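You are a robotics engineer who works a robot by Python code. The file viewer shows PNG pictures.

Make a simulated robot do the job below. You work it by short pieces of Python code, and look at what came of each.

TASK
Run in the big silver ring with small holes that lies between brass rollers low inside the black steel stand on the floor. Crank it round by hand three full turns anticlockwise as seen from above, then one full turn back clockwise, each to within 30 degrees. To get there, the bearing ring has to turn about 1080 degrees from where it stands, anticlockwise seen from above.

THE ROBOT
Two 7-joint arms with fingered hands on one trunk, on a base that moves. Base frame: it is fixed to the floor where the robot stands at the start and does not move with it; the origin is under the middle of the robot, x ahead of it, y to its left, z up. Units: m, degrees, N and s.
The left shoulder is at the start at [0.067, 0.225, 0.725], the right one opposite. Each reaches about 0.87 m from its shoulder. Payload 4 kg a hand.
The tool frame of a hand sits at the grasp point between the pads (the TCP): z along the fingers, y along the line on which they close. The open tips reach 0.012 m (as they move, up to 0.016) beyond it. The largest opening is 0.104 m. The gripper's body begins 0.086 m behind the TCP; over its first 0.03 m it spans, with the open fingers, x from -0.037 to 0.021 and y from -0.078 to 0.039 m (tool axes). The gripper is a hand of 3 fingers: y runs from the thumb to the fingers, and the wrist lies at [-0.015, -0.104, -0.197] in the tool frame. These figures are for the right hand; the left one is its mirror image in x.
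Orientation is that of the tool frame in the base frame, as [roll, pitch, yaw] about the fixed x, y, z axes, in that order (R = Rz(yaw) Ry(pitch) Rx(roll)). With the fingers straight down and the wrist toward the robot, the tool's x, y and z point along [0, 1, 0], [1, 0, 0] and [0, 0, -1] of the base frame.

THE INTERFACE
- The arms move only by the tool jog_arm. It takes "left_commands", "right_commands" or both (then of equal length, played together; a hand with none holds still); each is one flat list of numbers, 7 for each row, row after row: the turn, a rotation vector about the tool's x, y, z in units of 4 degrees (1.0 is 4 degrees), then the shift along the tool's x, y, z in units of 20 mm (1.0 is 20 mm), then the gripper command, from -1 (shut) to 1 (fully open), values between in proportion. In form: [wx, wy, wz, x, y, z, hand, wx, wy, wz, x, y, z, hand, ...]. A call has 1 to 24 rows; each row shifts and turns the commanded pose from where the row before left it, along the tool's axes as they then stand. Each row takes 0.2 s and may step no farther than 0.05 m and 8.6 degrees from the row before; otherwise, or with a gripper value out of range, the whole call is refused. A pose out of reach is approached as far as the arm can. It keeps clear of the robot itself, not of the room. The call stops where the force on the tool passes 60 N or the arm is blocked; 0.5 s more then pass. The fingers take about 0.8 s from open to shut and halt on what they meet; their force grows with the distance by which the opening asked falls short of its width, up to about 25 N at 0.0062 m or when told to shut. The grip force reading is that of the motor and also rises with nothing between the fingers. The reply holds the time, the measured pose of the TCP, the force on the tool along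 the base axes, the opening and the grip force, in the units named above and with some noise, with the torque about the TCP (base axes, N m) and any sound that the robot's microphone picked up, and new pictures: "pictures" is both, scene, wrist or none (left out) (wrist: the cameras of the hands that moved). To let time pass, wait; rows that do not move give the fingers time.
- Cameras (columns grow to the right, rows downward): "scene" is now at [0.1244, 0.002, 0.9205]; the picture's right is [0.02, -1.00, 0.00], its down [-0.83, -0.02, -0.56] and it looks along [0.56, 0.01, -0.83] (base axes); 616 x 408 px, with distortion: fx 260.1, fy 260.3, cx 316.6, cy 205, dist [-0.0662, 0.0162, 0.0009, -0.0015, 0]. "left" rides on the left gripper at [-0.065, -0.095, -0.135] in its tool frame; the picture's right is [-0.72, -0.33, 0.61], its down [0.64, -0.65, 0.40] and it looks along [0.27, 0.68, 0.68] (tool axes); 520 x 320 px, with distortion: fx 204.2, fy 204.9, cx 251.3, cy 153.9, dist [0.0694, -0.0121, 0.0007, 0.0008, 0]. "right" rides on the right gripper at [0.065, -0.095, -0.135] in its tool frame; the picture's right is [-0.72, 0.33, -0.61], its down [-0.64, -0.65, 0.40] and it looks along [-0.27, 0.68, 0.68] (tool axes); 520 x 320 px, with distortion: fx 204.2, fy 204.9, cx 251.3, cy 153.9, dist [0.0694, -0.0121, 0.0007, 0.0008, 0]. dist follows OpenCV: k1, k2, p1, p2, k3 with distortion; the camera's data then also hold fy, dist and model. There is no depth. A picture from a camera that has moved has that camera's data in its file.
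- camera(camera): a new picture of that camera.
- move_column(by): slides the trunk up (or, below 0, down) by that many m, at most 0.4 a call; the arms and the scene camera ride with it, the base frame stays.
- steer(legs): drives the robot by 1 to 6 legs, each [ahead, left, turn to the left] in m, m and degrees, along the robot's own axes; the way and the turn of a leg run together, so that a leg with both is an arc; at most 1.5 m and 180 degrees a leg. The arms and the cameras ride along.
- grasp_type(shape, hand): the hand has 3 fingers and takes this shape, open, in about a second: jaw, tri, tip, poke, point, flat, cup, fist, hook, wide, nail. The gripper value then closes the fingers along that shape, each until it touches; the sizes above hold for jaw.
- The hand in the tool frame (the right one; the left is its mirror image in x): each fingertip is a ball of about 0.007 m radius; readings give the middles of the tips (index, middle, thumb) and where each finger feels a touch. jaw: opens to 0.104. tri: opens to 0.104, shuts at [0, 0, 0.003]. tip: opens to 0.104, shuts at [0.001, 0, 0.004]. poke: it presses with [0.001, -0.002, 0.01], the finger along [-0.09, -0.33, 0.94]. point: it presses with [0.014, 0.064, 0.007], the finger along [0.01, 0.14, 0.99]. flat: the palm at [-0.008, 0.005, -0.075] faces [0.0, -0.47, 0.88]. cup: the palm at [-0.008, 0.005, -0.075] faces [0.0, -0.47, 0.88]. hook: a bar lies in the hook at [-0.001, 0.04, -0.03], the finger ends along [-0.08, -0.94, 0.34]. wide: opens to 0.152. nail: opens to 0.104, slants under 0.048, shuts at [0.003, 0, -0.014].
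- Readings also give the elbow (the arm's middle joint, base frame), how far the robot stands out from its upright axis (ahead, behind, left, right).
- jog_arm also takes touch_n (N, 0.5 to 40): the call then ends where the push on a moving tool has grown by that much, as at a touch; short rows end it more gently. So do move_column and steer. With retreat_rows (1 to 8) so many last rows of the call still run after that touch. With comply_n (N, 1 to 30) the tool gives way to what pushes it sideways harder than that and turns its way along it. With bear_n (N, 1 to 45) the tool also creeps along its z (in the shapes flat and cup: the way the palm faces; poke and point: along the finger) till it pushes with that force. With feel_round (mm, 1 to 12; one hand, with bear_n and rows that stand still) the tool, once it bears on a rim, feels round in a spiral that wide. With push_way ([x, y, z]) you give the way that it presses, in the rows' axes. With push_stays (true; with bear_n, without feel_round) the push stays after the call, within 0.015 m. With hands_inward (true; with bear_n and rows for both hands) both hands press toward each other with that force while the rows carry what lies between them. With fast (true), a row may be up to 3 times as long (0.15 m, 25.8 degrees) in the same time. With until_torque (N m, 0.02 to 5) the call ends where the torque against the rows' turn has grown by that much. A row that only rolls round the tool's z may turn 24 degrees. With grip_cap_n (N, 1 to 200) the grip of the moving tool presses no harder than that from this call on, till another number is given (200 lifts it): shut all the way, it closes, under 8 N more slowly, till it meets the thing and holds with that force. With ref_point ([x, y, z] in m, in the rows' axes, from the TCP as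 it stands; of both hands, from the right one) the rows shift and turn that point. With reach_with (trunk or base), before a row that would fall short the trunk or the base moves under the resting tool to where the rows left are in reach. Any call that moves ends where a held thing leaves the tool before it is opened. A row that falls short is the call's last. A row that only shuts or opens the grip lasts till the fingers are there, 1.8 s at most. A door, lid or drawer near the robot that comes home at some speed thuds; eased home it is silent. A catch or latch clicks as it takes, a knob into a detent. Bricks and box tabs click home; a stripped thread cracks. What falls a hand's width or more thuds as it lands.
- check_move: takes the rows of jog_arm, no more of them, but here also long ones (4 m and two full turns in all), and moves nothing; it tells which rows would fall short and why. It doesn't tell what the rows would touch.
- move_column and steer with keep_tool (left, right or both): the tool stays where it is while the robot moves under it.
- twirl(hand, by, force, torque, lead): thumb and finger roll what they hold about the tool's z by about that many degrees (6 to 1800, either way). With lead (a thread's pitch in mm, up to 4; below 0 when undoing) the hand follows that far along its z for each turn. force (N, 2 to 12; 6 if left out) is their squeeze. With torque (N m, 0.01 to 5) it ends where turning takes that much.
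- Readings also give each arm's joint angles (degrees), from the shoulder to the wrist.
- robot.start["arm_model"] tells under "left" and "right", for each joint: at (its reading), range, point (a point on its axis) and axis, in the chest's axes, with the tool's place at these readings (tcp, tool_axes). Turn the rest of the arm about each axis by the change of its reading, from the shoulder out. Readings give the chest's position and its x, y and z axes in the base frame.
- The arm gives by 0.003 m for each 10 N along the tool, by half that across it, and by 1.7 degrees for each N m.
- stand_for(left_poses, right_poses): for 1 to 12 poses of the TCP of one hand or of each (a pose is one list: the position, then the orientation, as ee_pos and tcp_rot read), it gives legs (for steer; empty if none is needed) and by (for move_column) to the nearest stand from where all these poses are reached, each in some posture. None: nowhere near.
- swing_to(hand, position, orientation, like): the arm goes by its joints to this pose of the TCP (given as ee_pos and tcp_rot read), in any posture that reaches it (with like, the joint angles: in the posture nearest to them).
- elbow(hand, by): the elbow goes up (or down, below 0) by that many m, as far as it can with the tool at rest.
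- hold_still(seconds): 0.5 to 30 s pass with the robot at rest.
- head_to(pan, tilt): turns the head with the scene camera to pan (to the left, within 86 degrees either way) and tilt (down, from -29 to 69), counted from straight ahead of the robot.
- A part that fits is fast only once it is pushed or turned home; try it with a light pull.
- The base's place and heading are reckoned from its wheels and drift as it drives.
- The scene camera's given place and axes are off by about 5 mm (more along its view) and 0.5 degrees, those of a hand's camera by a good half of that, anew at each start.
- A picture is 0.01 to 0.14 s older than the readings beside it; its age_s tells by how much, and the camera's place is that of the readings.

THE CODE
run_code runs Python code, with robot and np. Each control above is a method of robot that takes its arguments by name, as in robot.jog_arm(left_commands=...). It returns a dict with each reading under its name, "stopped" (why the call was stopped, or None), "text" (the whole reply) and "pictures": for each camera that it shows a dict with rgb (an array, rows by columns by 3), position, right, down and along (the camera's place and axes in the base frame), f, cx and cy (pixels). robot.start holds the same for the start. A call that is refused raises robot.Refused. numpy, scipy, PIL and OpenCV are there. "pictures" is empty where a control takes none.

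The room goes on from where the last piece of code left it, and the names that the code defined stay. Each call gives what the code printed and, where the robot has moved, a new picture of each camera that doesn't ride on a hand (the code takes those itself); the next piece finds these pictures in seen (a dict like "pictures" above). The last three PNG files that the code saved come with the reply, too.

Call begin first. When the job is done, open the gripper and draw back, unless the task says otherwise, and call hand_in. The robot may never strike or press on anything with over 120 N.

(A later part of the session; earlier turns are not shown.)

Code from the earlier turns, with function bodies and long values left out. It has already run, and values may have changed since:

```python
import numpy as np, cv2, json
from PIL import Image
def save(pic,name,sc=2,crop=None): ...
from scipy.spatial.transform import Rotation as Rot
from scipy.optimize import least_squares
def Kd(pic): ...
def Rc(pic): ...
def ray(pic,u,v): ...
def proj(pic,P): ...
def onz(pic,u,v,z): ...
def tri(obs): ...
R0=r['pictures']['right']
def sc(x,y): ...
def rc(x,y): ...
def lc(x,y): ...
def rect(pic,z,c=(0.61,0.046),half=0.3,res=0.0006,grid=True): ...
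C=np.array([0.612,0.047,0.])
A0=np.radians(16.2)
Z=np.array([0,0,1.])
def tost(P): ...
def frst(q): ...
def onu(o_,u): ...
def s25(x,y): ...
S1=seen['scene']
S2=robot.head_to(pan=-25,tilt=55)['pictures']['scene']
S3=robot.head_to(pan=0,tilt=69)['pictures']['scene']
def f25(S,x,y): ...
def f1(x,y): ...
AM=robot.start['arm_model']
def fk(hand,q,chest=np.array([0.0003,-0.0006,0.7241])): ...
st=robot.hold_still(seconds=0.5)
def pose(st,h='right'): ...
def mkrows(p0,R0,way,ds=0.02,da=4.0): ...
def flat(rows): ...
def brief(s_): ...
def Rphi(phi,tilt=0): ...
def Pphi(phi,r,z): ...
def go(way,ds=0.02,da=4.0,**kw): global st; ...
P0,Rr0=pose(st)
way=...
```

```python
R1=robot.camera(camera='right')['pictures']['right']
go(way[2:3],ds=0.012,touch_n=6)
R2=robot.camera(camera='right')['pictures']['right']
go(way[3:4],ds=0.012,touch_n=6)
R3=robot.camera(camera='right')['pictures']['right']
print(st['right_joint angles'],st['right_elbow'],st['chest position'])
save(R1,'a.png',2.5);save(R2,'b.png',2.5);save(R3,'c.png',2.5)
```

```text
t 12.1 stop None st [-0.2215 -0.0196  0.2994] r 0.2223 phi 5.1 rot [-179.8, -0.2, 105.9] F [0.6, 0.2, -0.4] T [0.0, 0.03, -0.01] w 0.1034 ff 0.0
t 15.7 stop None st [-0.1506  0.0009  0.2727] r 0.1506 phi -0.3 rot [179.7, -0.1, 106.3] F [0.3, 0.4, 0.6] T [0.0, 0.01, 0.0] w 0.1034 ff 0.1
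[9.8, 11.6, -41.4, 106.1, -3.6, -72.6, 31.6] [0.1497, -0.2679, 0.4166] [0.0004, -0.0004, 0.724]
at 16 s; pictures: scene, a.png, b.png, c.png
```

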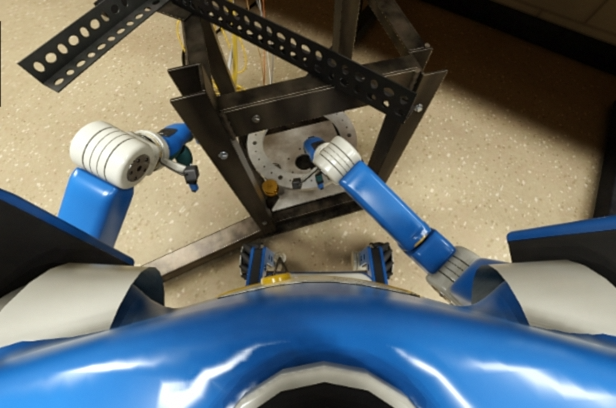

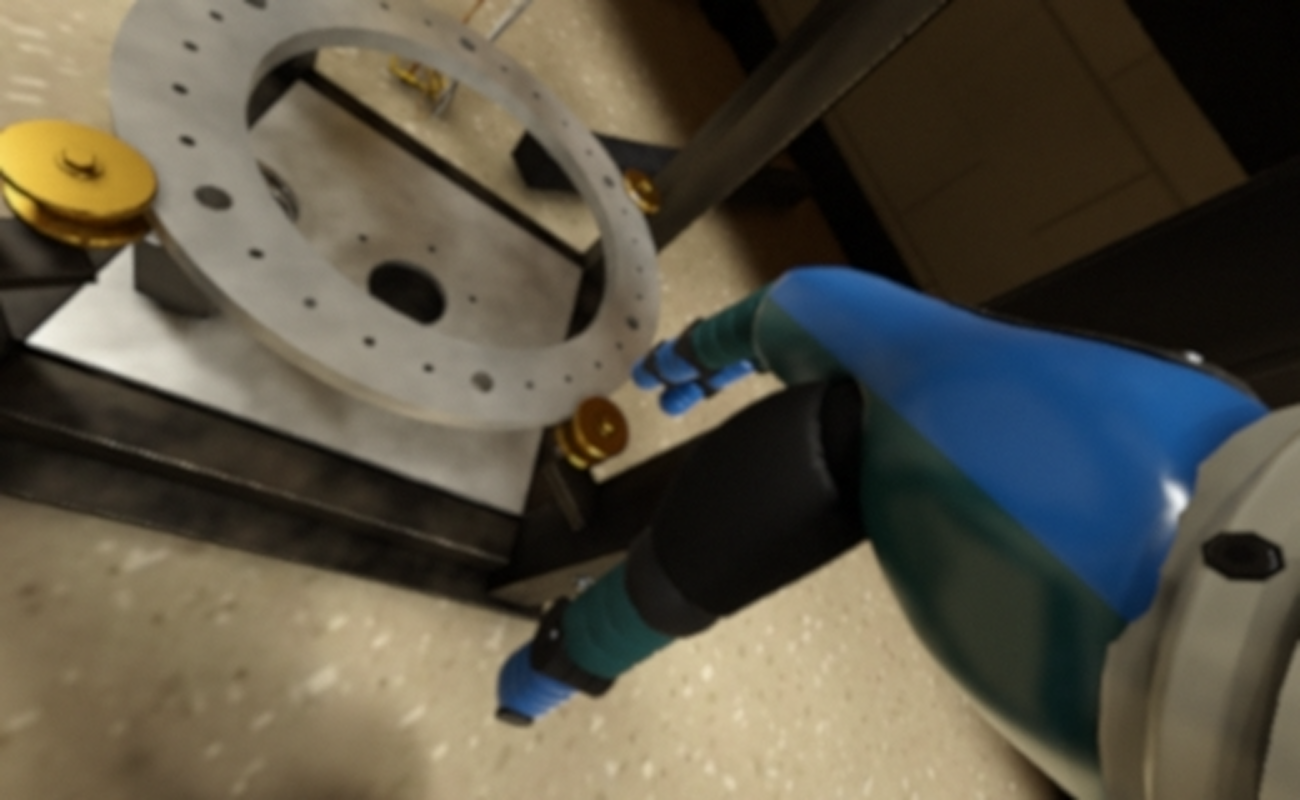

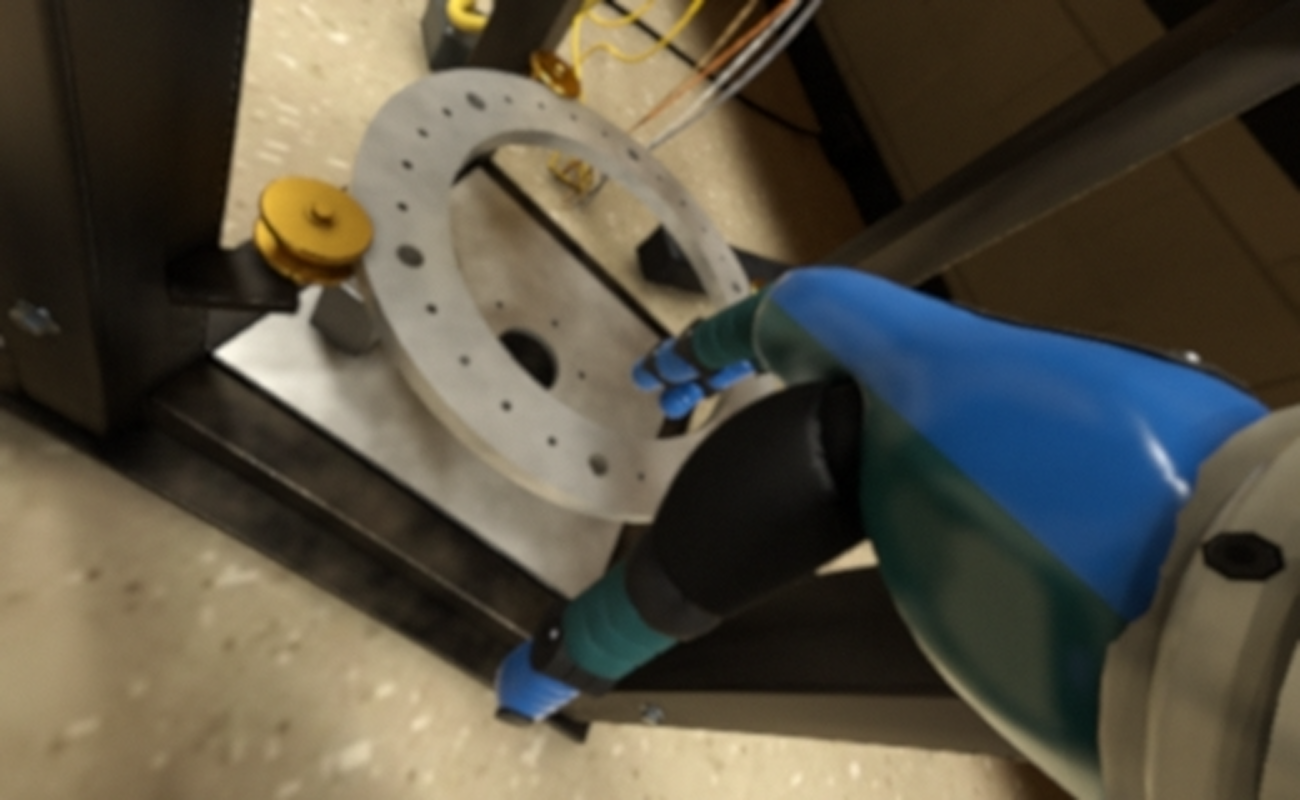

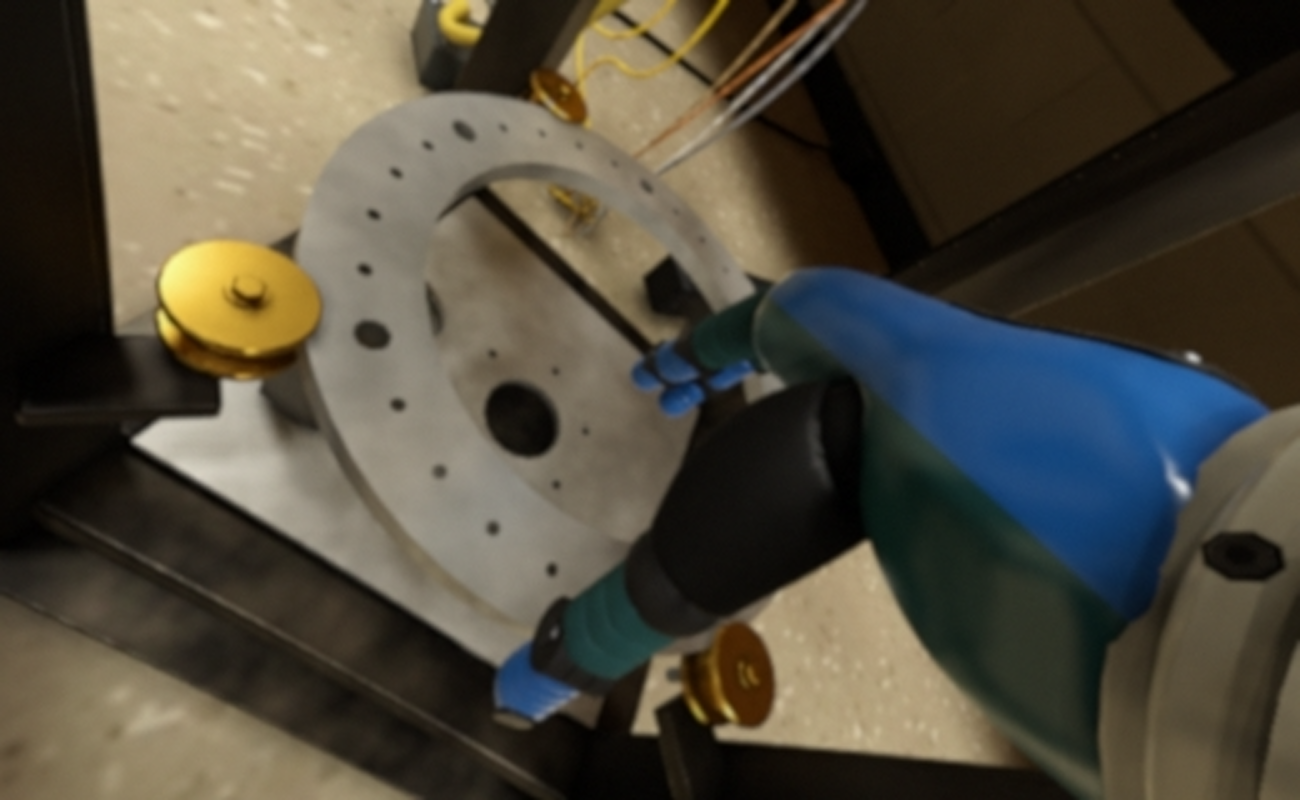

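```python
from scipy import ndimage as ndi
def holes(c,z,Rh,th,ks): 
    a=np.radians(th+12*np.array(ks)); return np.stack([c[0]+Rh*np.cos(a),c[1]+Rh*np.sin(a),np.full(len(a),z)],1)
def refine(pic,u,v,rad):
    g=pic['rgb'].astype(float).mean(2)
    for _ in range(3):
        x0,y0=int(round(u)),int(round(v)); w=int(rad+2)
        ys,xs=np.mgrid[y0-w:y0+w+1,x0-w:x0+w+1]; ok=(ys>=0)&(xs>=0)&(ys<g.shape[0])&(xs<g.shape[1])
        pa=g[np.clip(ys,0,g.shape[0]-1),np.clip(xs,0,g.shape[1]-1)]
        d=np.hypot(xs-u,ys-v); bg=np.median(pa[(d>rad)&ok]); W=np.clip(bg-pa-0.3*(bg-pa.min()),0,None)*(d<=rad)*ok
        u,v=(W*xs).sum()/W.sum(),(W*ys).sum()/W.sum()
    return u,v
pk={ 'R1':(R1,2.5,{0:(213,197),1:(257,254),2:(310,302),3:(369,342),4:(428,368),5:(483,381),6:(530,385),-1:(187,141),-2:(180,89),-3:(190,46),10:(633,323),15:(609,182),20:(468,45)}),
 'R2':(R2,2.5,{0:(409,256),1:(431,308),2:(465,360),3:(507,405),4:(552,441),5:(598,464),-1:(402,206),-2:(407,164),-3:(423,133),-4:(447,112),-5:(476,101),-10:(634,154)}),
 'R3':(R3,2.5,{0:(372,334),1:(398,405),2:(440,471),3:(492,528),4:(552,569),-1:(365,269),-2:(374,214),-3:(396,173),-4:(428,146),-5:(464,131),-10:(647,186)}),
 'R0':(R0,2,{0:(52,180),1:(85,223),2:(130,260),3:(181,289),4:(233,309),5:(282,318),-1:(33,138),-2:(31,98),-3:(44,64),-5:(104,25),10:(426,270),15:(417,160),20:(298,56)})}
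obs=[]
for n,(pic,s_,d) in pk.items():
    for k,(x,y) in d.items():
        u,v=(x+.5)/s_-.5,(y+.5)/s_-.5
        if k%5: u,v=refine(pic,u,v,4)
        obs.append((n,pic,k,u,v))
def res(x): return np.concatenate([proj(pic,holes(x[:2],x[2],x[3],x[4],[k]))[0]-[u,v] for n,pic,k,u,v in obs])
f=least_squares(res,[0.612,0.047,0.2,0.155,155]); print(f.x,np.sqrt(np.mean(f.fun**2)))
# with hand-eye correction
def corr(pic,e):
    q=dict(pic); R=Rc(pic); q['position']=pic['position']+R.T@e[:3]; R2_=Rot.from_rotvec(e[3:]).as_matrix()@R
    q['right'],q['down'],q['along']=R2_; return q
def res2(x): return np.concatenate([proj(corr(pic,x[5:]),holes(x[:2],x[2],x[3],x[4],[k]))[0]-[u,v] for n,pic,k,u,v in obs]+[x[5:8]/0.003*0.5,x[8:]/0.005*0.5])
f2=least_squares(res2,list(f.x)+[0]*6); print(f2.x,np.sqrt(np.mean(f2.fun**2)))
X=f2.x
def overlay(pic,sc_=2.5,circ=[(0.179,0),(0.127,0),(0.179,-0.015),(0.127,-0.015)]):
    im=cv2.resize(pic['rgb'],None,fx=sc_,fy=sc_,interpolation=cv2.INTER_CUBIC)
    for (r_,dz),col in zip(circ,[(255,0,0),(255,0,0),(0,255,0),(0,255,0)]):
        a=np.radians(np.arange(0,360,3)); P=np.stack([X[0]+r_*np.cos(a),X[1]+r_*np.sin(a),np.full(len(a),X[2]+dz)],1)
        for u,v in proj(pic,P): cv2.circle(im,(int((u+.5)*sc_),int((v+.5)*sc_)),1,col,-1)
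    return im
Image.fromarray(overlay(corr(R1,X[5:]),4)[:800,:1200]).save('a.png');Image.fromarray(overlay(corr(R2,X[5:]),4)[:950,300:1400]).save('b.png')
```

```text
[  0.6053   0.0431   0.2073   0.1515 155.158 ] 0.4625555101117912
[  0.6055   0.0446   0.2062   0.1512 155.5961  -0.0002  -0.001    0.001   -0.0014   0.001    0.0087] 0.27718427537438545
at 16 s; pictures: a.png, b.png
```

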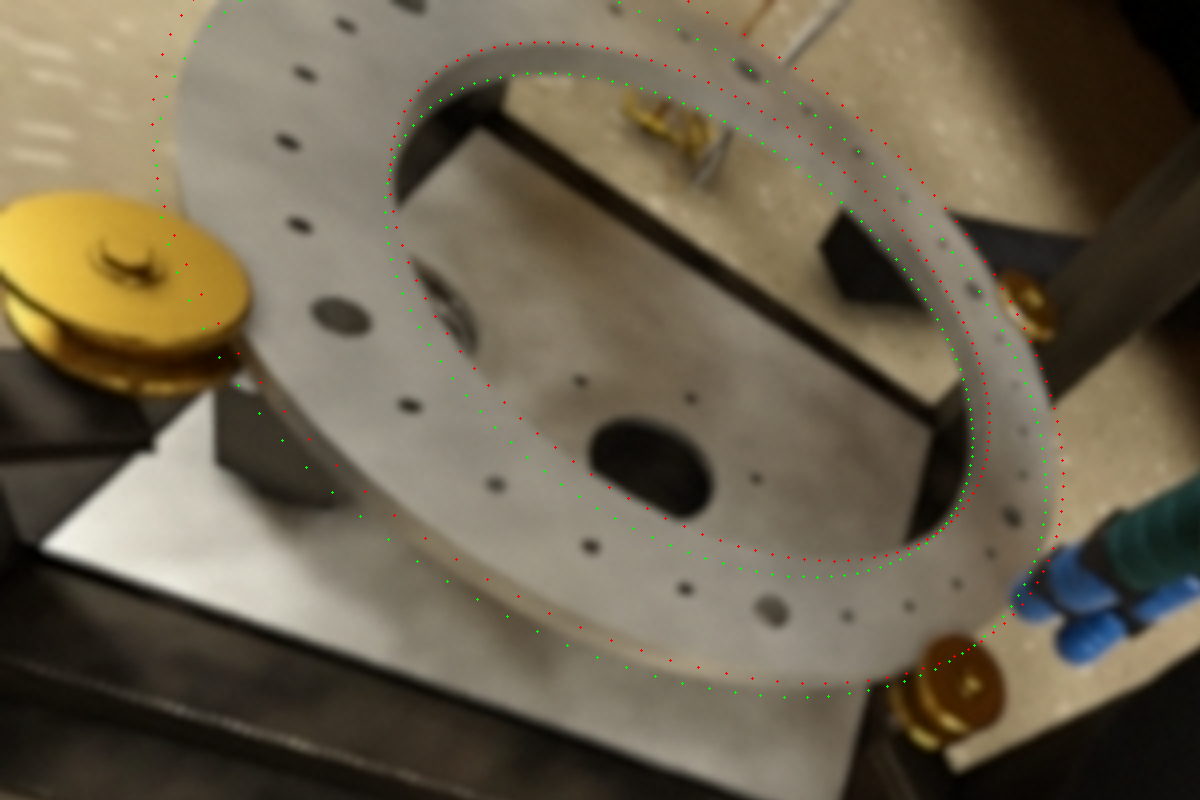

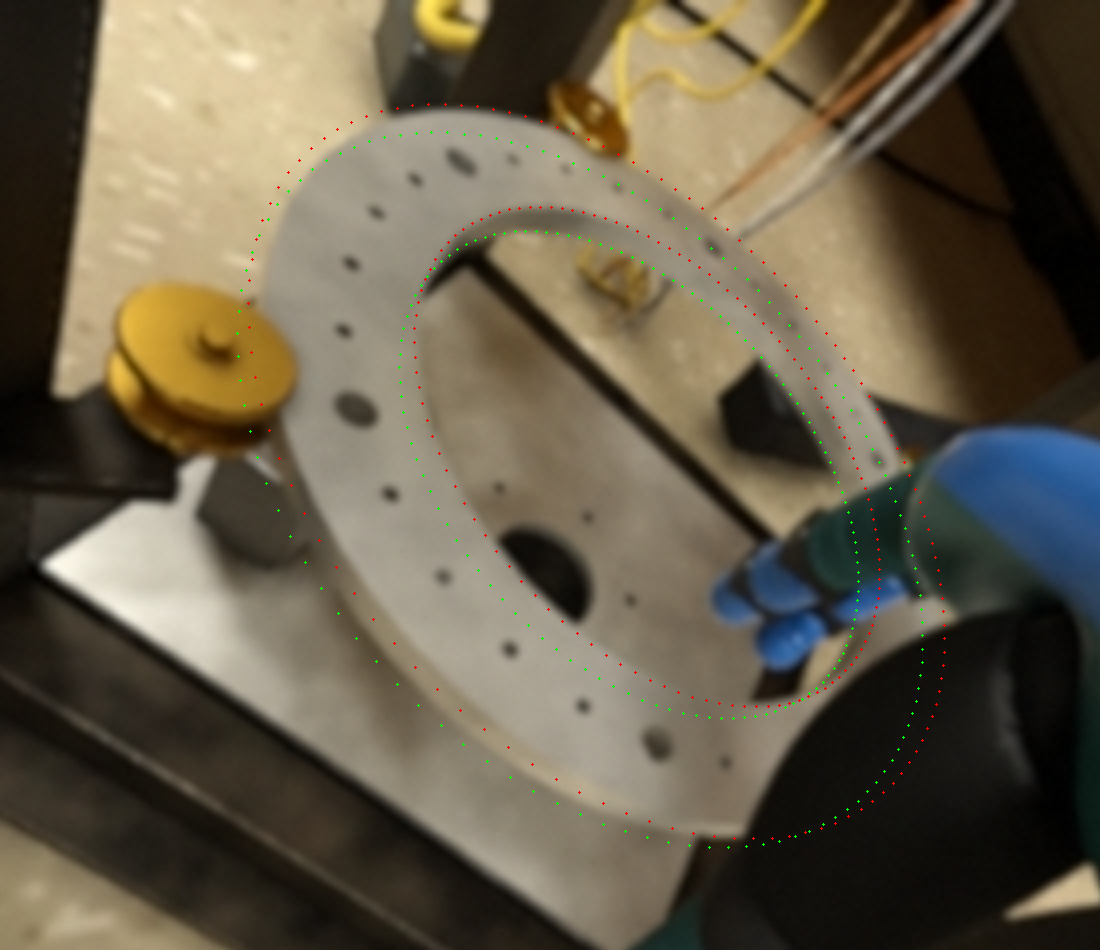

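```python
C=np.array([X[0],X[1],0.]); ZT=X[2]; RH=X[3]; TH0=X[4]; HE=X[5:].copy()
def polar(pic,angs,rs,z=None):
    A,Rr=np.meshgrid(np.radians(angs),rs)
    P=np.stack([C[0]+Rr*np.cos(A),C[1]+Rr*np.sin(A),np.full(A.shape,ZT if z is None else z)],-1).reshape(-1,3)
    uv=proj(pic,P).reshape(A.shape+(2,)).astype(np.float32)
    return cv2.remap(pic['rgb'],uv[...,0],uv[...,1],cv2.INTER_CUBIC)
def gauge(pic,a0,a1,hand=True):
    q=corr(pic,HE) if hand else pic
    angs=np.arange(a0,a1,0.25); rs=RH+np.arange(-0.014,0.0141,0.0007)
    im=polar(q,angs,rs).astype(float).mean(2)
    bg=ndi.median_filter(im,size=(41,61),mode='reflect'); d=np.clip((bg-im)/bg,0,0.25); d-=d.mean()
    A,Rr=np.meshgrid(angs,rs); best=[]
    ths=np.arange(0,60,0.25)
    for th in ths:
        s12=np.radians((A-th+6)%12-6)*RH; s60=np.radians((A-th+30)%60-30)*RH
        t=np.maximum(1/(1+np.exp((np.hypot(s12,Rr-RH)-0.003)/0.0007)),1/(1+np.exp(np.clip((np.hypot(s60,Rr-RH)-0.0065)/0.0007,-50,50))))
        t-=t.mean(); best.append((t*d).sum()/np.sqrt((t*t).sum()*(d*d).sum()))
    best=np.array(best); i=best.argmax(); oth=best[np.abs((ths-ths[i]+30)%60-30)>6].max()
    return float(ths[i]),round(float(best[i]),2),round(float(oth),2)
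print(TH0%60,gauge(R1,110,220),gauge(R2,90,220),gauge(R3,90,205))
GO=0.48; RG=0.1505; ZG=0.200
go([(Pphi(0,RG,0.235),Rphi(0),GO)],ds=0.01,touch_n=5)
R4=robot.camera(camera='right')['pictures']['right']
go([(Pphi(0,RG,ZG),Rphi(0),GO)],ds=0.006,touch_n=4)
print(st['text'])
R5=robot.camera(camera='right')['pictures']['right']
print(gauge(R4,90,190),gauge(R5,90,180))
save(R4,'a.png',2.5);save(R5,'b.png',2.5)
```

```text
35.596058714227695 (35.75, 0.94, 0.61) (35.5, 0.93, 0.56) (35.75, 0.91, 0.6)
t 17.6 stop None st [-0.1496 -0.0012  0.2338] r 0.1496 phi 0.5 rot [-180.0, 0.5, 106.2] F [-0.4, 0.5, -1.3] T [-0.01, -0.01, -0.03] w 0.0758 ff 0.0
t 19.3 stop None st [-0.1524  0.0001  0.1995] r 0.1524 phi -0.1 rot [179.9, -0.4, 106.4] F [-0.1, -0.7, 0.6] T [-0.01, 0.0, 0.01] w 0.0758 ff 0.1
time: 19.3
left_ee_pos: [0.3993, 0.2576, 0.415]
left_tcp_rot: [-179.9, 0.1, 90.0]
left_wrist_force: [0.7, 0.0, -0.3]
left_wrist_torque: [0.01, 0.04, 0.02]
left_grip_width: 0.1036
left_finger_force: 0.0
left_shape: jaw
left_fingertips: [[-0.0055, 0.0581, 0.0032], [0.0111, 0.0591, 0.0042], [0.0001, -0.0591, 0.0022]]
left_joint angles: [-9.2, 37.9, -4.2, 143.4, 23.6, -88.9, 29.8]
left_elbow: [0.0494, 0.4207, 0.4725]
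right_ee_pos: [0.4591, 0.0022, 0.1995]
right_tcp_rot: [179.9, -0.4, 106.4]
right_wrist_force: [-0.1, -0.7, 0.6]
right_wrist_torque: [-0.01, 0.0, 0.01]
right_grip_width: 0.0758
right_finger_force: 0.1
right_shape: jaw
right_fingertips: [[0.0067, 0.0451, 0.004], [-0.0111, 0.0453, 0.0042], [-0.0001, -0.0467, 0.0035]]
right_joint angles: [6.9, 11.4, -42.9, 95.9, -6.4, -60.5, 33.7]
right_elbow: [0.1338, -0.2677, 0.4113]
right joints allow a turn about the tool's z of: [40.0, -210.0]
trunk travel left (down, up): [-0.14, 0.8]
robot x, y, heading: [-0.0001, -0.0054, 0.1]
stands out: [0.535, 0.343, 0.497, 0.337]
chest position: [0.0004, -0.0004, 0.724]
chest axes: [[1.0, 0.0, -0.0014], [0.0, 1.0, -0.0009], [0.0014, 0.0009, 1.0]]
head pan, tilt: [0.0, 68.8]
(34.75, 0.89, 0.55) (36.25, 0.61, 0.39)
at 19 s; pictures: scene, a.png, b.png
```

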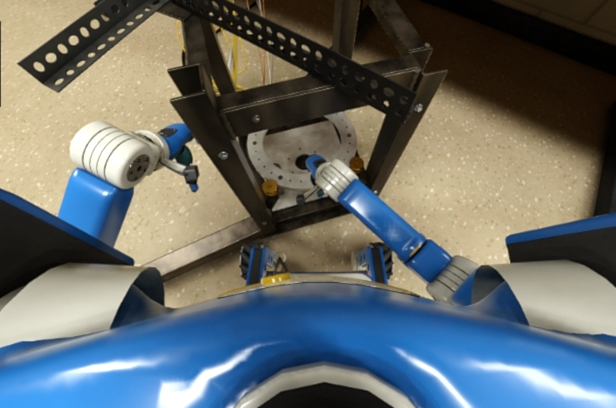

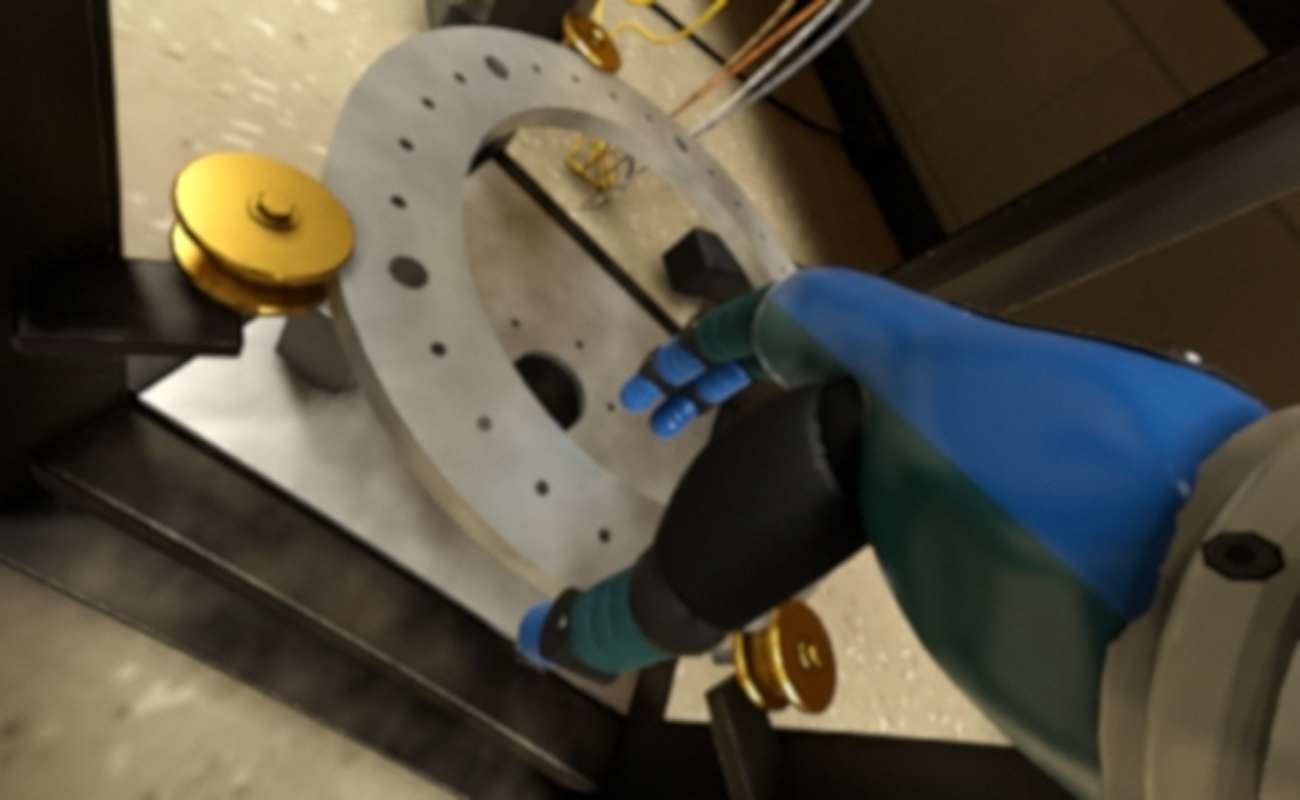

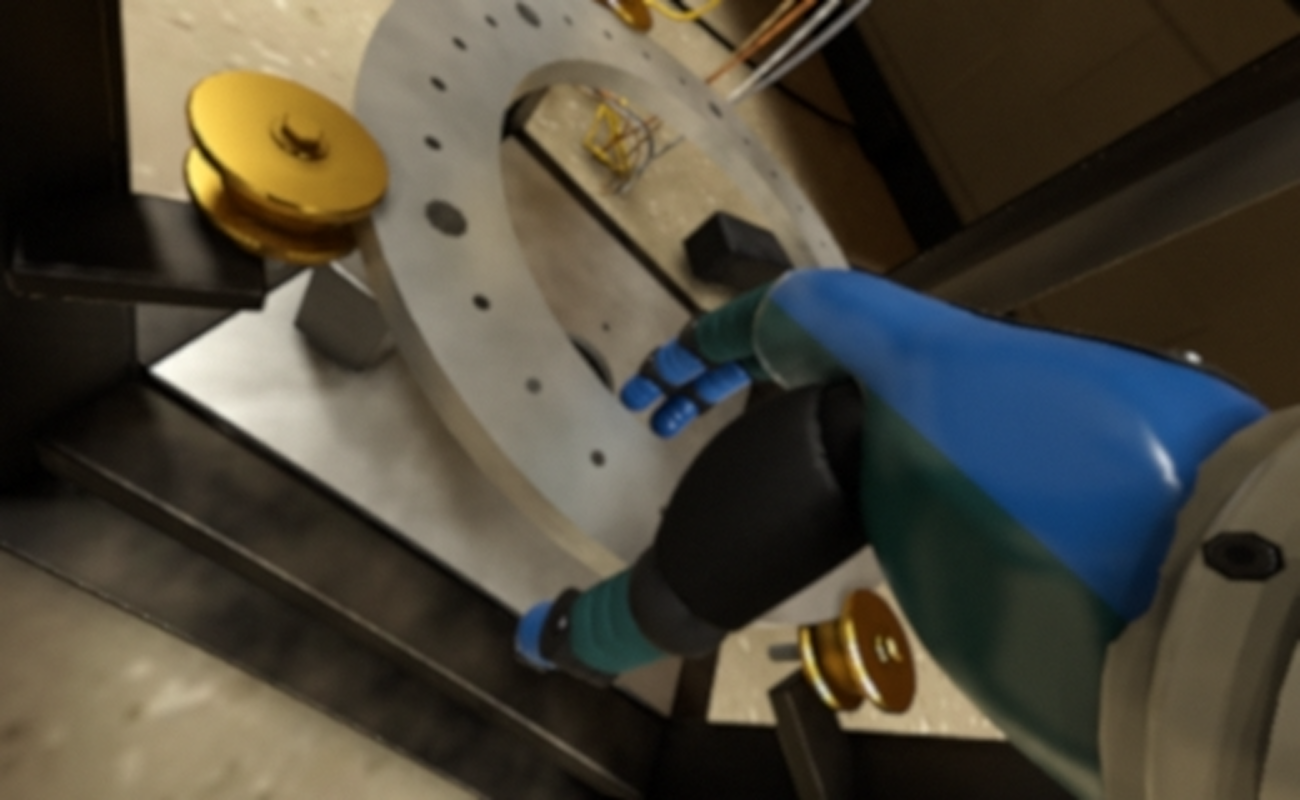

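```python
for i in range(3):
    st=robot.hold_still(seconds=0.5); brief(st)
cmd=pose(st)
def goc(way,ds=0.02,da=4.0,quiet=False,**kw):
    global st,cmd
    rows=mkrows(*cmd,way,ds,da)
    st=robot.jog_arm(right_commands=flat(rows),**kw)
    cmd=(way[-1][0],way[-1][1]) if st['stopped'] is None else pose(st)
    if not quiet or st['stopped']: brief(st)
    return st
def arc(a,b,g,step=3.0,r=None,z=None):
    n=int(np.ceil(abs(b-a)/step-1e-6))
    return [(Pphi(x,r or RG,z or ZG),Rphi(x),g,1) for x in np.linspace(a,b,n+1)[1:]]
goc(arc(0,17,GO,2),touch_n=4); print(st['right_joint angles'],st['right_elbow'], tost(fk('right',st['right_joint angles'])[0][[3,5]]))
SA=robot.camera(camera='scene')['pictures']['scene']
goc(arc(17,-12,GO,2),touch_n=4); print(st['right_joint angles'],st['right_elbow'], tost(fk('right',st['right_joint angles'])[0][[3,5]]))
SB=robot.camera(camera='scene')['pictures']['scene']; R6=robot.camera(camera='right')['pictures']['right']
print(tost(R6['position']),gauge(R6,100,175))
save(SA,'a.png',5,(210,90,450,270));save(SB,'b.png',5,(210,90,450,270));save(R6,'c.png',2.5)
```

```text
t 19.8 stop None st [-0.1524 -0.0001  0.1997] r 0.1524 phi 0.0 rot [179.9, -0.4, 106.4] F [1.1, 0.4, -0.7] T [0.01, -0.01, 0.0] w 0.0758 ff 0.1
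t 20.4 stop None st [-0.1524 -0.0001  0.1998] r 0.1524 phi 0.0 rot [179.9, -0.4, 106.4] F [-0.4, 0.3, 0.4] T [0.0, -0.01, -0.01] w 0.0758 ff 0.0
t 20.9 stop None st [-0.1523 -0.0001  0.1998] r 0.1523 phi 0.0 rot [179.9, -0.4, 106.4] F [0.5, 0.8, 0.1] T [-0.01, 0.01, 0.01] w 0.0758 ff 0.0
t 23.1 stop None st [-0.1434 -0.0449  0.2015] r 0.1503 phi 17.4 rot [-179.7, 0.0, 123.1] F [0.1, 0.4, 0.8] T [0.0, -0.01, 0.02] w 0.0758 ff 0.1
[13.7, 23.9, -44.6, 95.8, 16.0, -52.6, 17.5] [0.1736, -0.332, 0.4386] [[-0.5221 -0.2404  0.438 ]
 [-0.2407 -0.0894  0.4016]]
t 26.5 stop None st [-0.1469  0.0328  0.2012] r 0.1505 phi -12.6 rot [-179.7, 0.3, 94.6] F [0.3, 0.0, -0.5] T [-0.01, -0.04, -0.01] w 0.0758 ff 0.0
[12.8, 8.6, -51.6, 91.5, -14.7, -69.6, 55.4] [0.1634, -0.2482, 0.4183] [[-0.5074 -0.1561  0.4169]
 [-0.2522  0.0386  0.4002]]
[-0.2264  0.115   0.3364] (35.25, 0.87, 0.57)
at 27 s; pictures: scene, a.png, b.png, c.png
```

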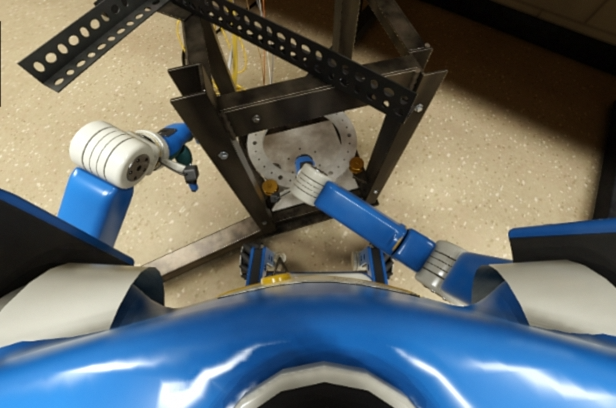

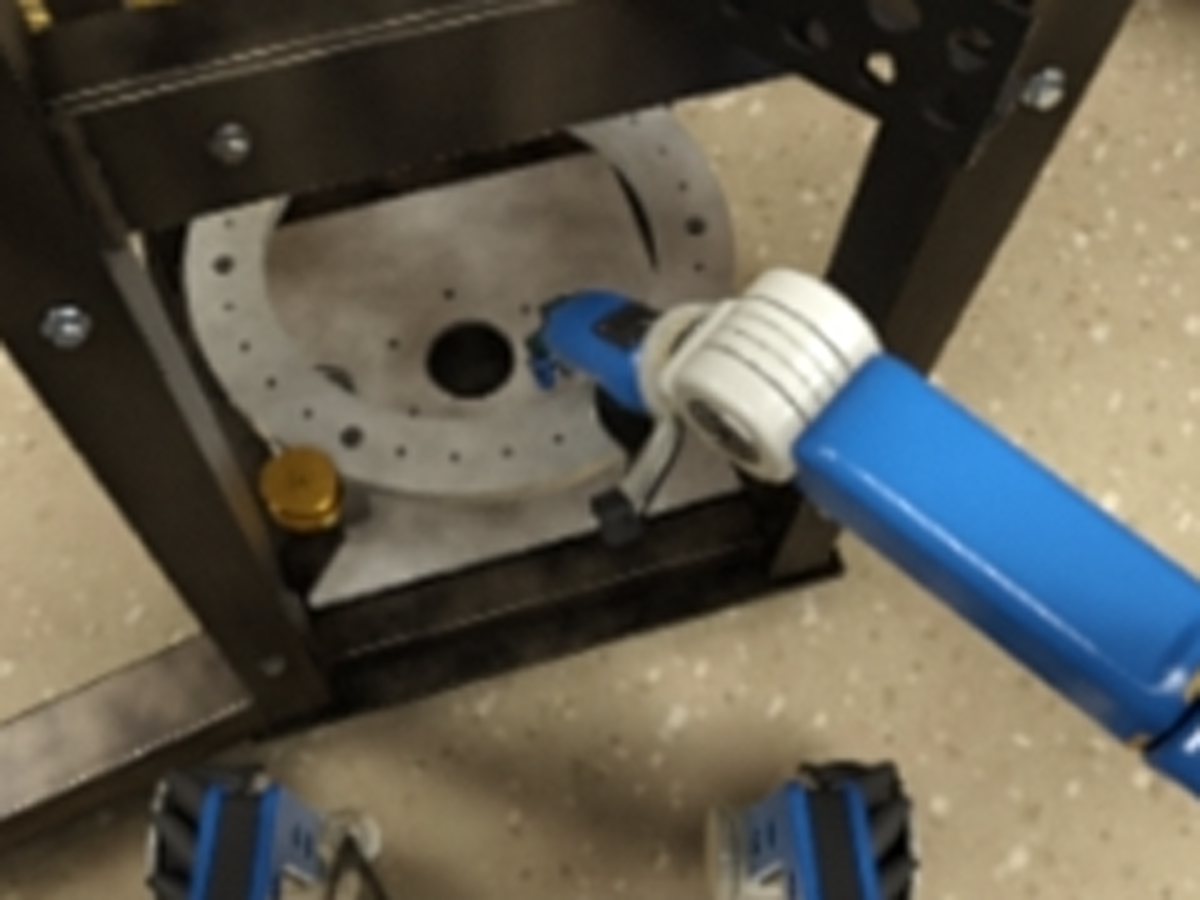

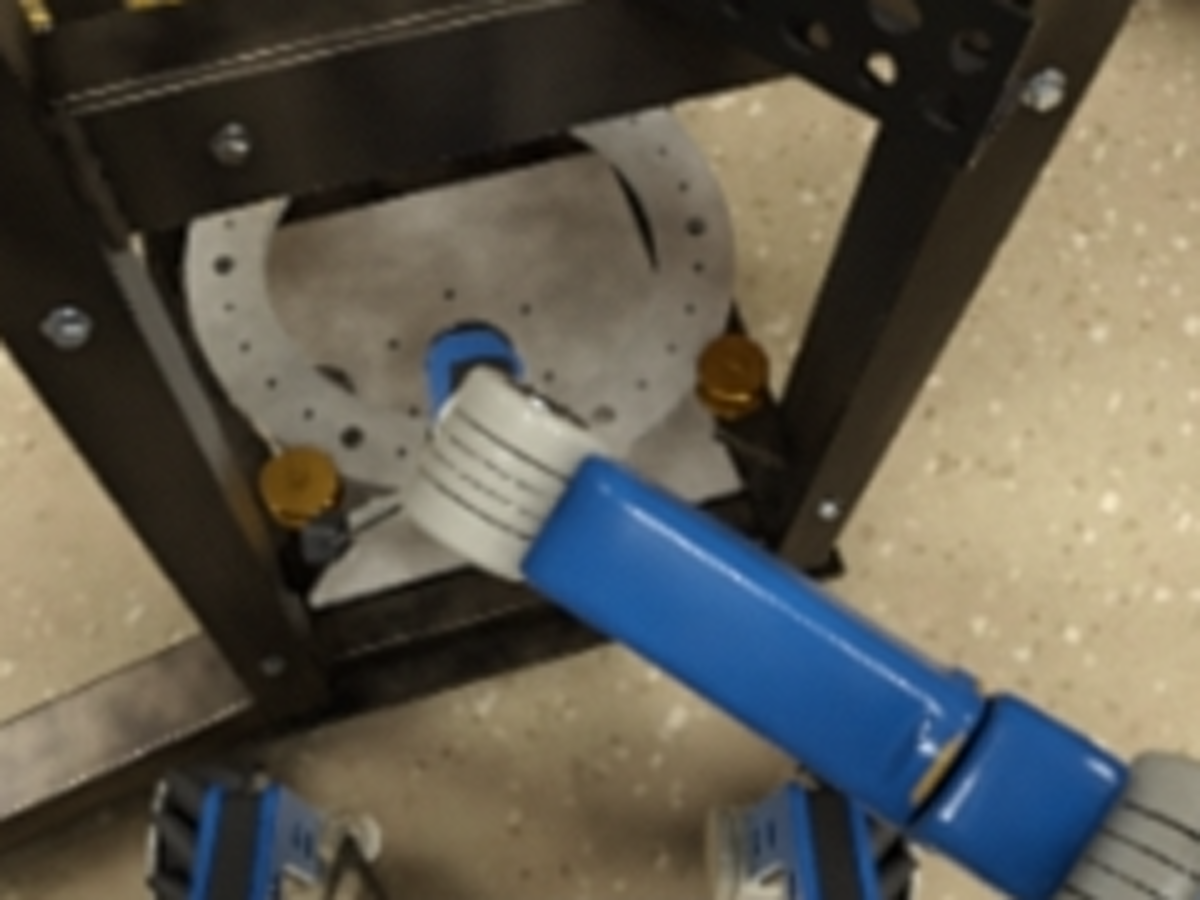

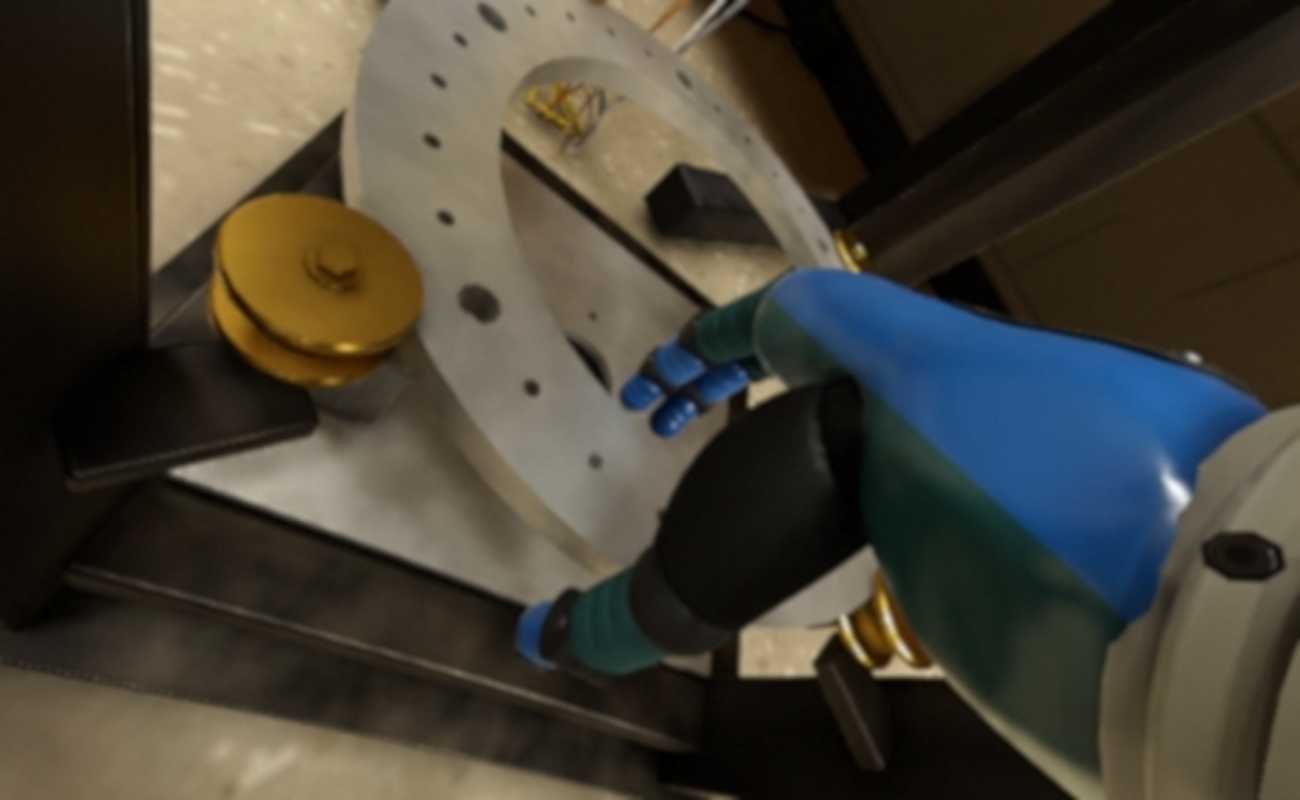

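```python
PA,PB=-12.5,17.5
goc([(Pphi(PA,RG,ZG),Rphi(PA),GO,1)])
goc([(Pphi(PA,RG,ZG),Rphi(PA),-1,1),(Pphi(PA,RG,ZG),Rphi(PA),-1,3)],grip_cap_n=15)
print([l for l in st['text'].split('\n') if l.startswith('right')])
Ra=robot.camera(camera='right')['pictures']['right']; print(gauge(Ra,100,175))
goc(arc(PA,PA+10,-1,1.5),touch_n=12)
Rb=robot.camera(camera='right')['pictures']['right']; print(gauge(Rb,105,185))
print([l for l in st['text'].split('\n') if not l.startswith('left')])
save(Ra,'a.png',2.5);save(Rb,'b.png',2.5)
```

```text
t 27.1 stop None st [-0.147   0.0323  0.1997] r 0.1505 phi -12.4 rot [-179.7, 0.1, 93.7] F [-0.4, -0.3, -0.2] T [0.01, -0.02, 0.0] w 0.0758 ff 0.1
t 29.4 stop None st [-0.1466  0.0322  0.1997] r 0.1501 phi -12.4 rot [-179.8, 0.1, 93.8] F [0.8, 0.5, -0.9] T [0.03, -0.06, 0.03] w 0.0437 ff 15.4
['right_ee_pos: [0.4557, 0.0346, 0.1997]', 'right_tcp_rot: [-179.8, 0.1, 93.8]', 'right_wrist_force: [0.8, 0.5, -0.9]', 'right_mean force: [0.6, 0.12, 0.15]', 'right_wrist_torque: [0.03, -0.06, 0.03]', 'right_grip_width: 0.0437', 'right_finger_force: 15.4', 'right_shape: jaw', 'right_fingertips: [[0.0065, 0.031, 0.0043], [-0.0104, 0.0325, 0.0042], [-0.0002, -0.0258, 0.0026]]', 'right_touch: [[0.0055, 0.0261, 0.0037], [-0.0119, 0.0279, 0.0047], [0.0005, -0.0212, 0.0028]]', 'right_joint angles: [12.7, 8.2, -51.5, 91.2, -15.1, -69.7, 55.9]', 'right_elbow: [0.1581, -0.2447, 0.4137]', "right joints allow a turn about the tool's z of: [30.0, -180.0]"]
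(35.5, 0.87, 0.57)
t 31.8 stop None st [-0.1488  0.006   0.2008] r 0.1489 phi -2.3 rot [-179.7, 0.2, 103.8] F [1.6, 1.1, -1.2] T [0.05, -0.04, 0.07] w 0.0433 ff 14.8
(46.25, 0.75, 0.47)
['time: 31.8', 'right_ee_pos: [0.461, 0.0088, 0.2008]', 'right_tcp_rot: [-179.7, 0.2, 103.8]', 'right_wrist_force: [1.6, 1.1, -1.2]', 'right_wrist_torque: [0.05, -0.04, 0.07]', 'right_grip_width: 0.0433', 'right_finger_force: 14.8', 'right_shape: jaw', 'right_fingertips: [[0.0065, 0.031, 0.0043], [-0.0104, 0.0325, 0.0042], [-0.0002, -0.0258, 0.0026]]', 'right_touch: [[0.0046, 0.0258, 0.0039], [-0.0125, 0.0285, 0.0043], [0.0002, -0.0208, 0.0036]]', 'right_joint angles: [13.6, 15.8, -51.3, 95.2, -5.8, -63.8, 46.8]', 'right_elbow: [0.1695, -0.2891, 0.425]', "right joints allow a turn about the tool's z of: [50.0, -210.0]", 'trunk travel left (down, up): [-0.14, 0.8]', 'robot x, y, heading: [-0.0001, -0.0054, 0.1]', 'stands out: [0.529, 0.343, 0.497, 0.358]', 'chest position: [0.0006, -0.0004, 0.724]', 'chest axes: [[1.0, 0.0, -0.0018], [0.0, 1.0, -0.001], [0.0018, 0.001, 1.0]]', 'head pan, tilt: [0.0, 68.8]']
at 32 s; pictures: scene, a.png, b.png
```

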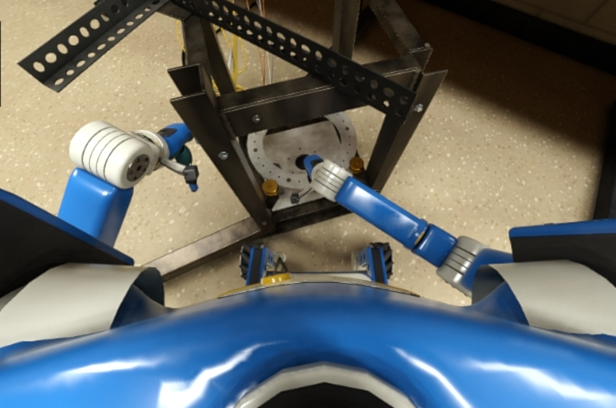

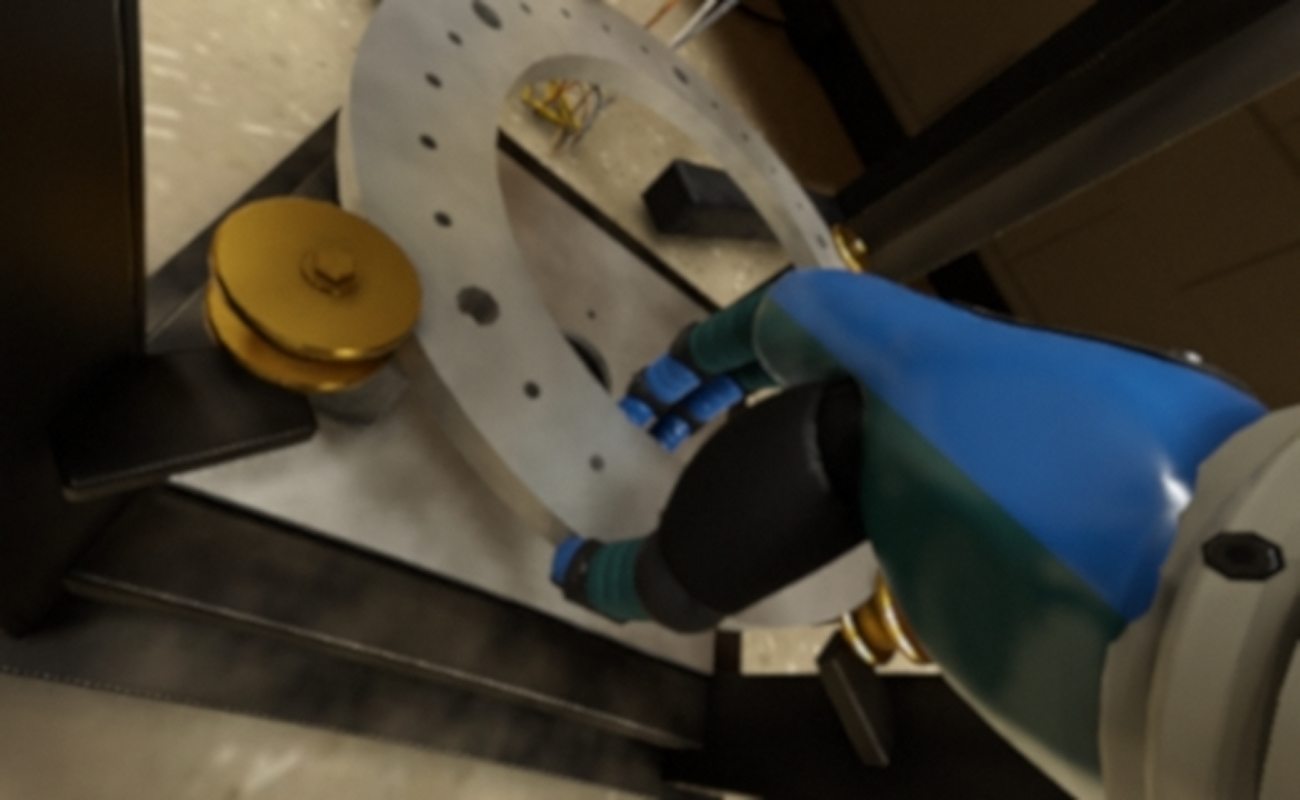

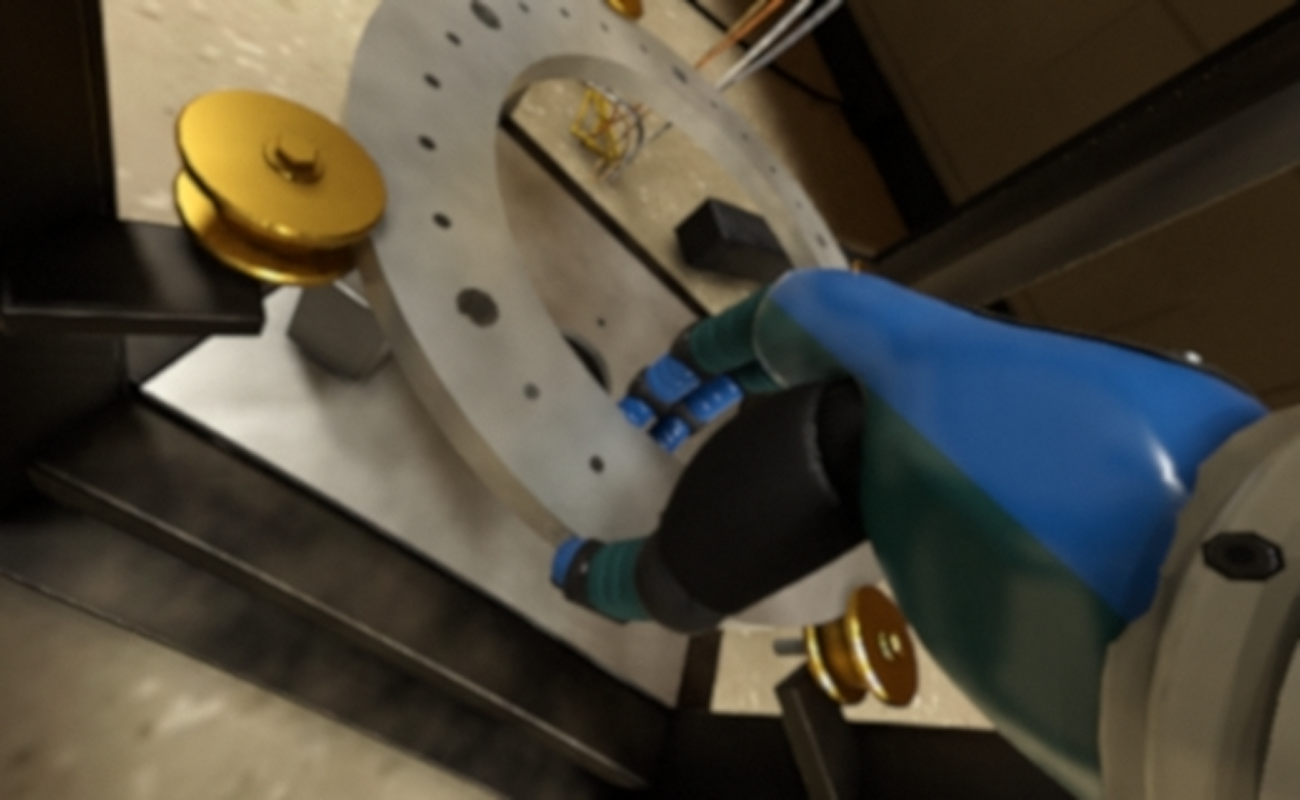

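```python
goc(arc(PA+10,PB,-1,1.5),touch_n=12)
Rb=robot.camera(camera='right')['pictures']['right']; print('held',gauge(Rb,125,205))
goc([(Pphi(PB,RG,ZG),Rphi(PB),GO,1),(Pphi(PB,RG,ZG),Rphi(PB),GO,2)])
Rb=robot.camera(camera='right')['pictures']['right']; print('released',gauge(Rb,125,205))
goc(arc(PB,PA,GO,2.5),touch_n=5)
Rb=robot.camera(camera='right')['pictures']['right']; print('back',gauge(Rb,100,175))
Sx=robot.camera(camera='scene')['pictures']['scene']
print('scene',gauge(Sx,90,160,False),gauge(S3,90,160,False))
print(st['right_joint angles'],st['right_elbow'])
save(Rb,'a.png',2.5)
```

```text
t 35.2 stop None st [-0.1429 -0.0462  0.1988] r 0.1501 phi 17.9 rot [-179.8, 0.2, 123.7] F [1.3, 1.0, -0.4] T [0.02, -0.05, 0.04] w 0.0426 ff 14.9
code10:12: RuntimeWarning: invalid value encountered in divide
  bg=ndi.median_filter(im,size=(41,61),mode='reflect'); d=np.clip((bg-im)/bg,0,0.25); d-=d.mean()
held (0.0, nan, nan)
t 36.7 stop None st [-0.1441 -0.0459  0.2004] r 0.1513 phi 17.7 rot [-179.8, 0.1, 123.6] F [0.0, 0.6, -0.8] T [-0.01, -0.01, -0.03] w 0.0781 ff 0.0
released (6.25, 0.69, 0.42)
t 40.4 stop None st [-0.1485  0.0335  0.2015] r 0.1522 phi -12.7 rot [179.9, 0.3, 93.8] F [-0.4, 0.0, 0.1] T [0.02, -0.01, 0.03] w 0.0781 ff 0.1
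back (5.0, 0.9, 0.59)
scene (3.75, 0.73, 0.51) (34.5, 0.72, 0.41)
[11.8, 7.9, -51.1, 91.9, -16.1, -69.9, 55.3] [0.159, -0.2399, 0.4159]
at 40 s; pictures: scene, a.png
```

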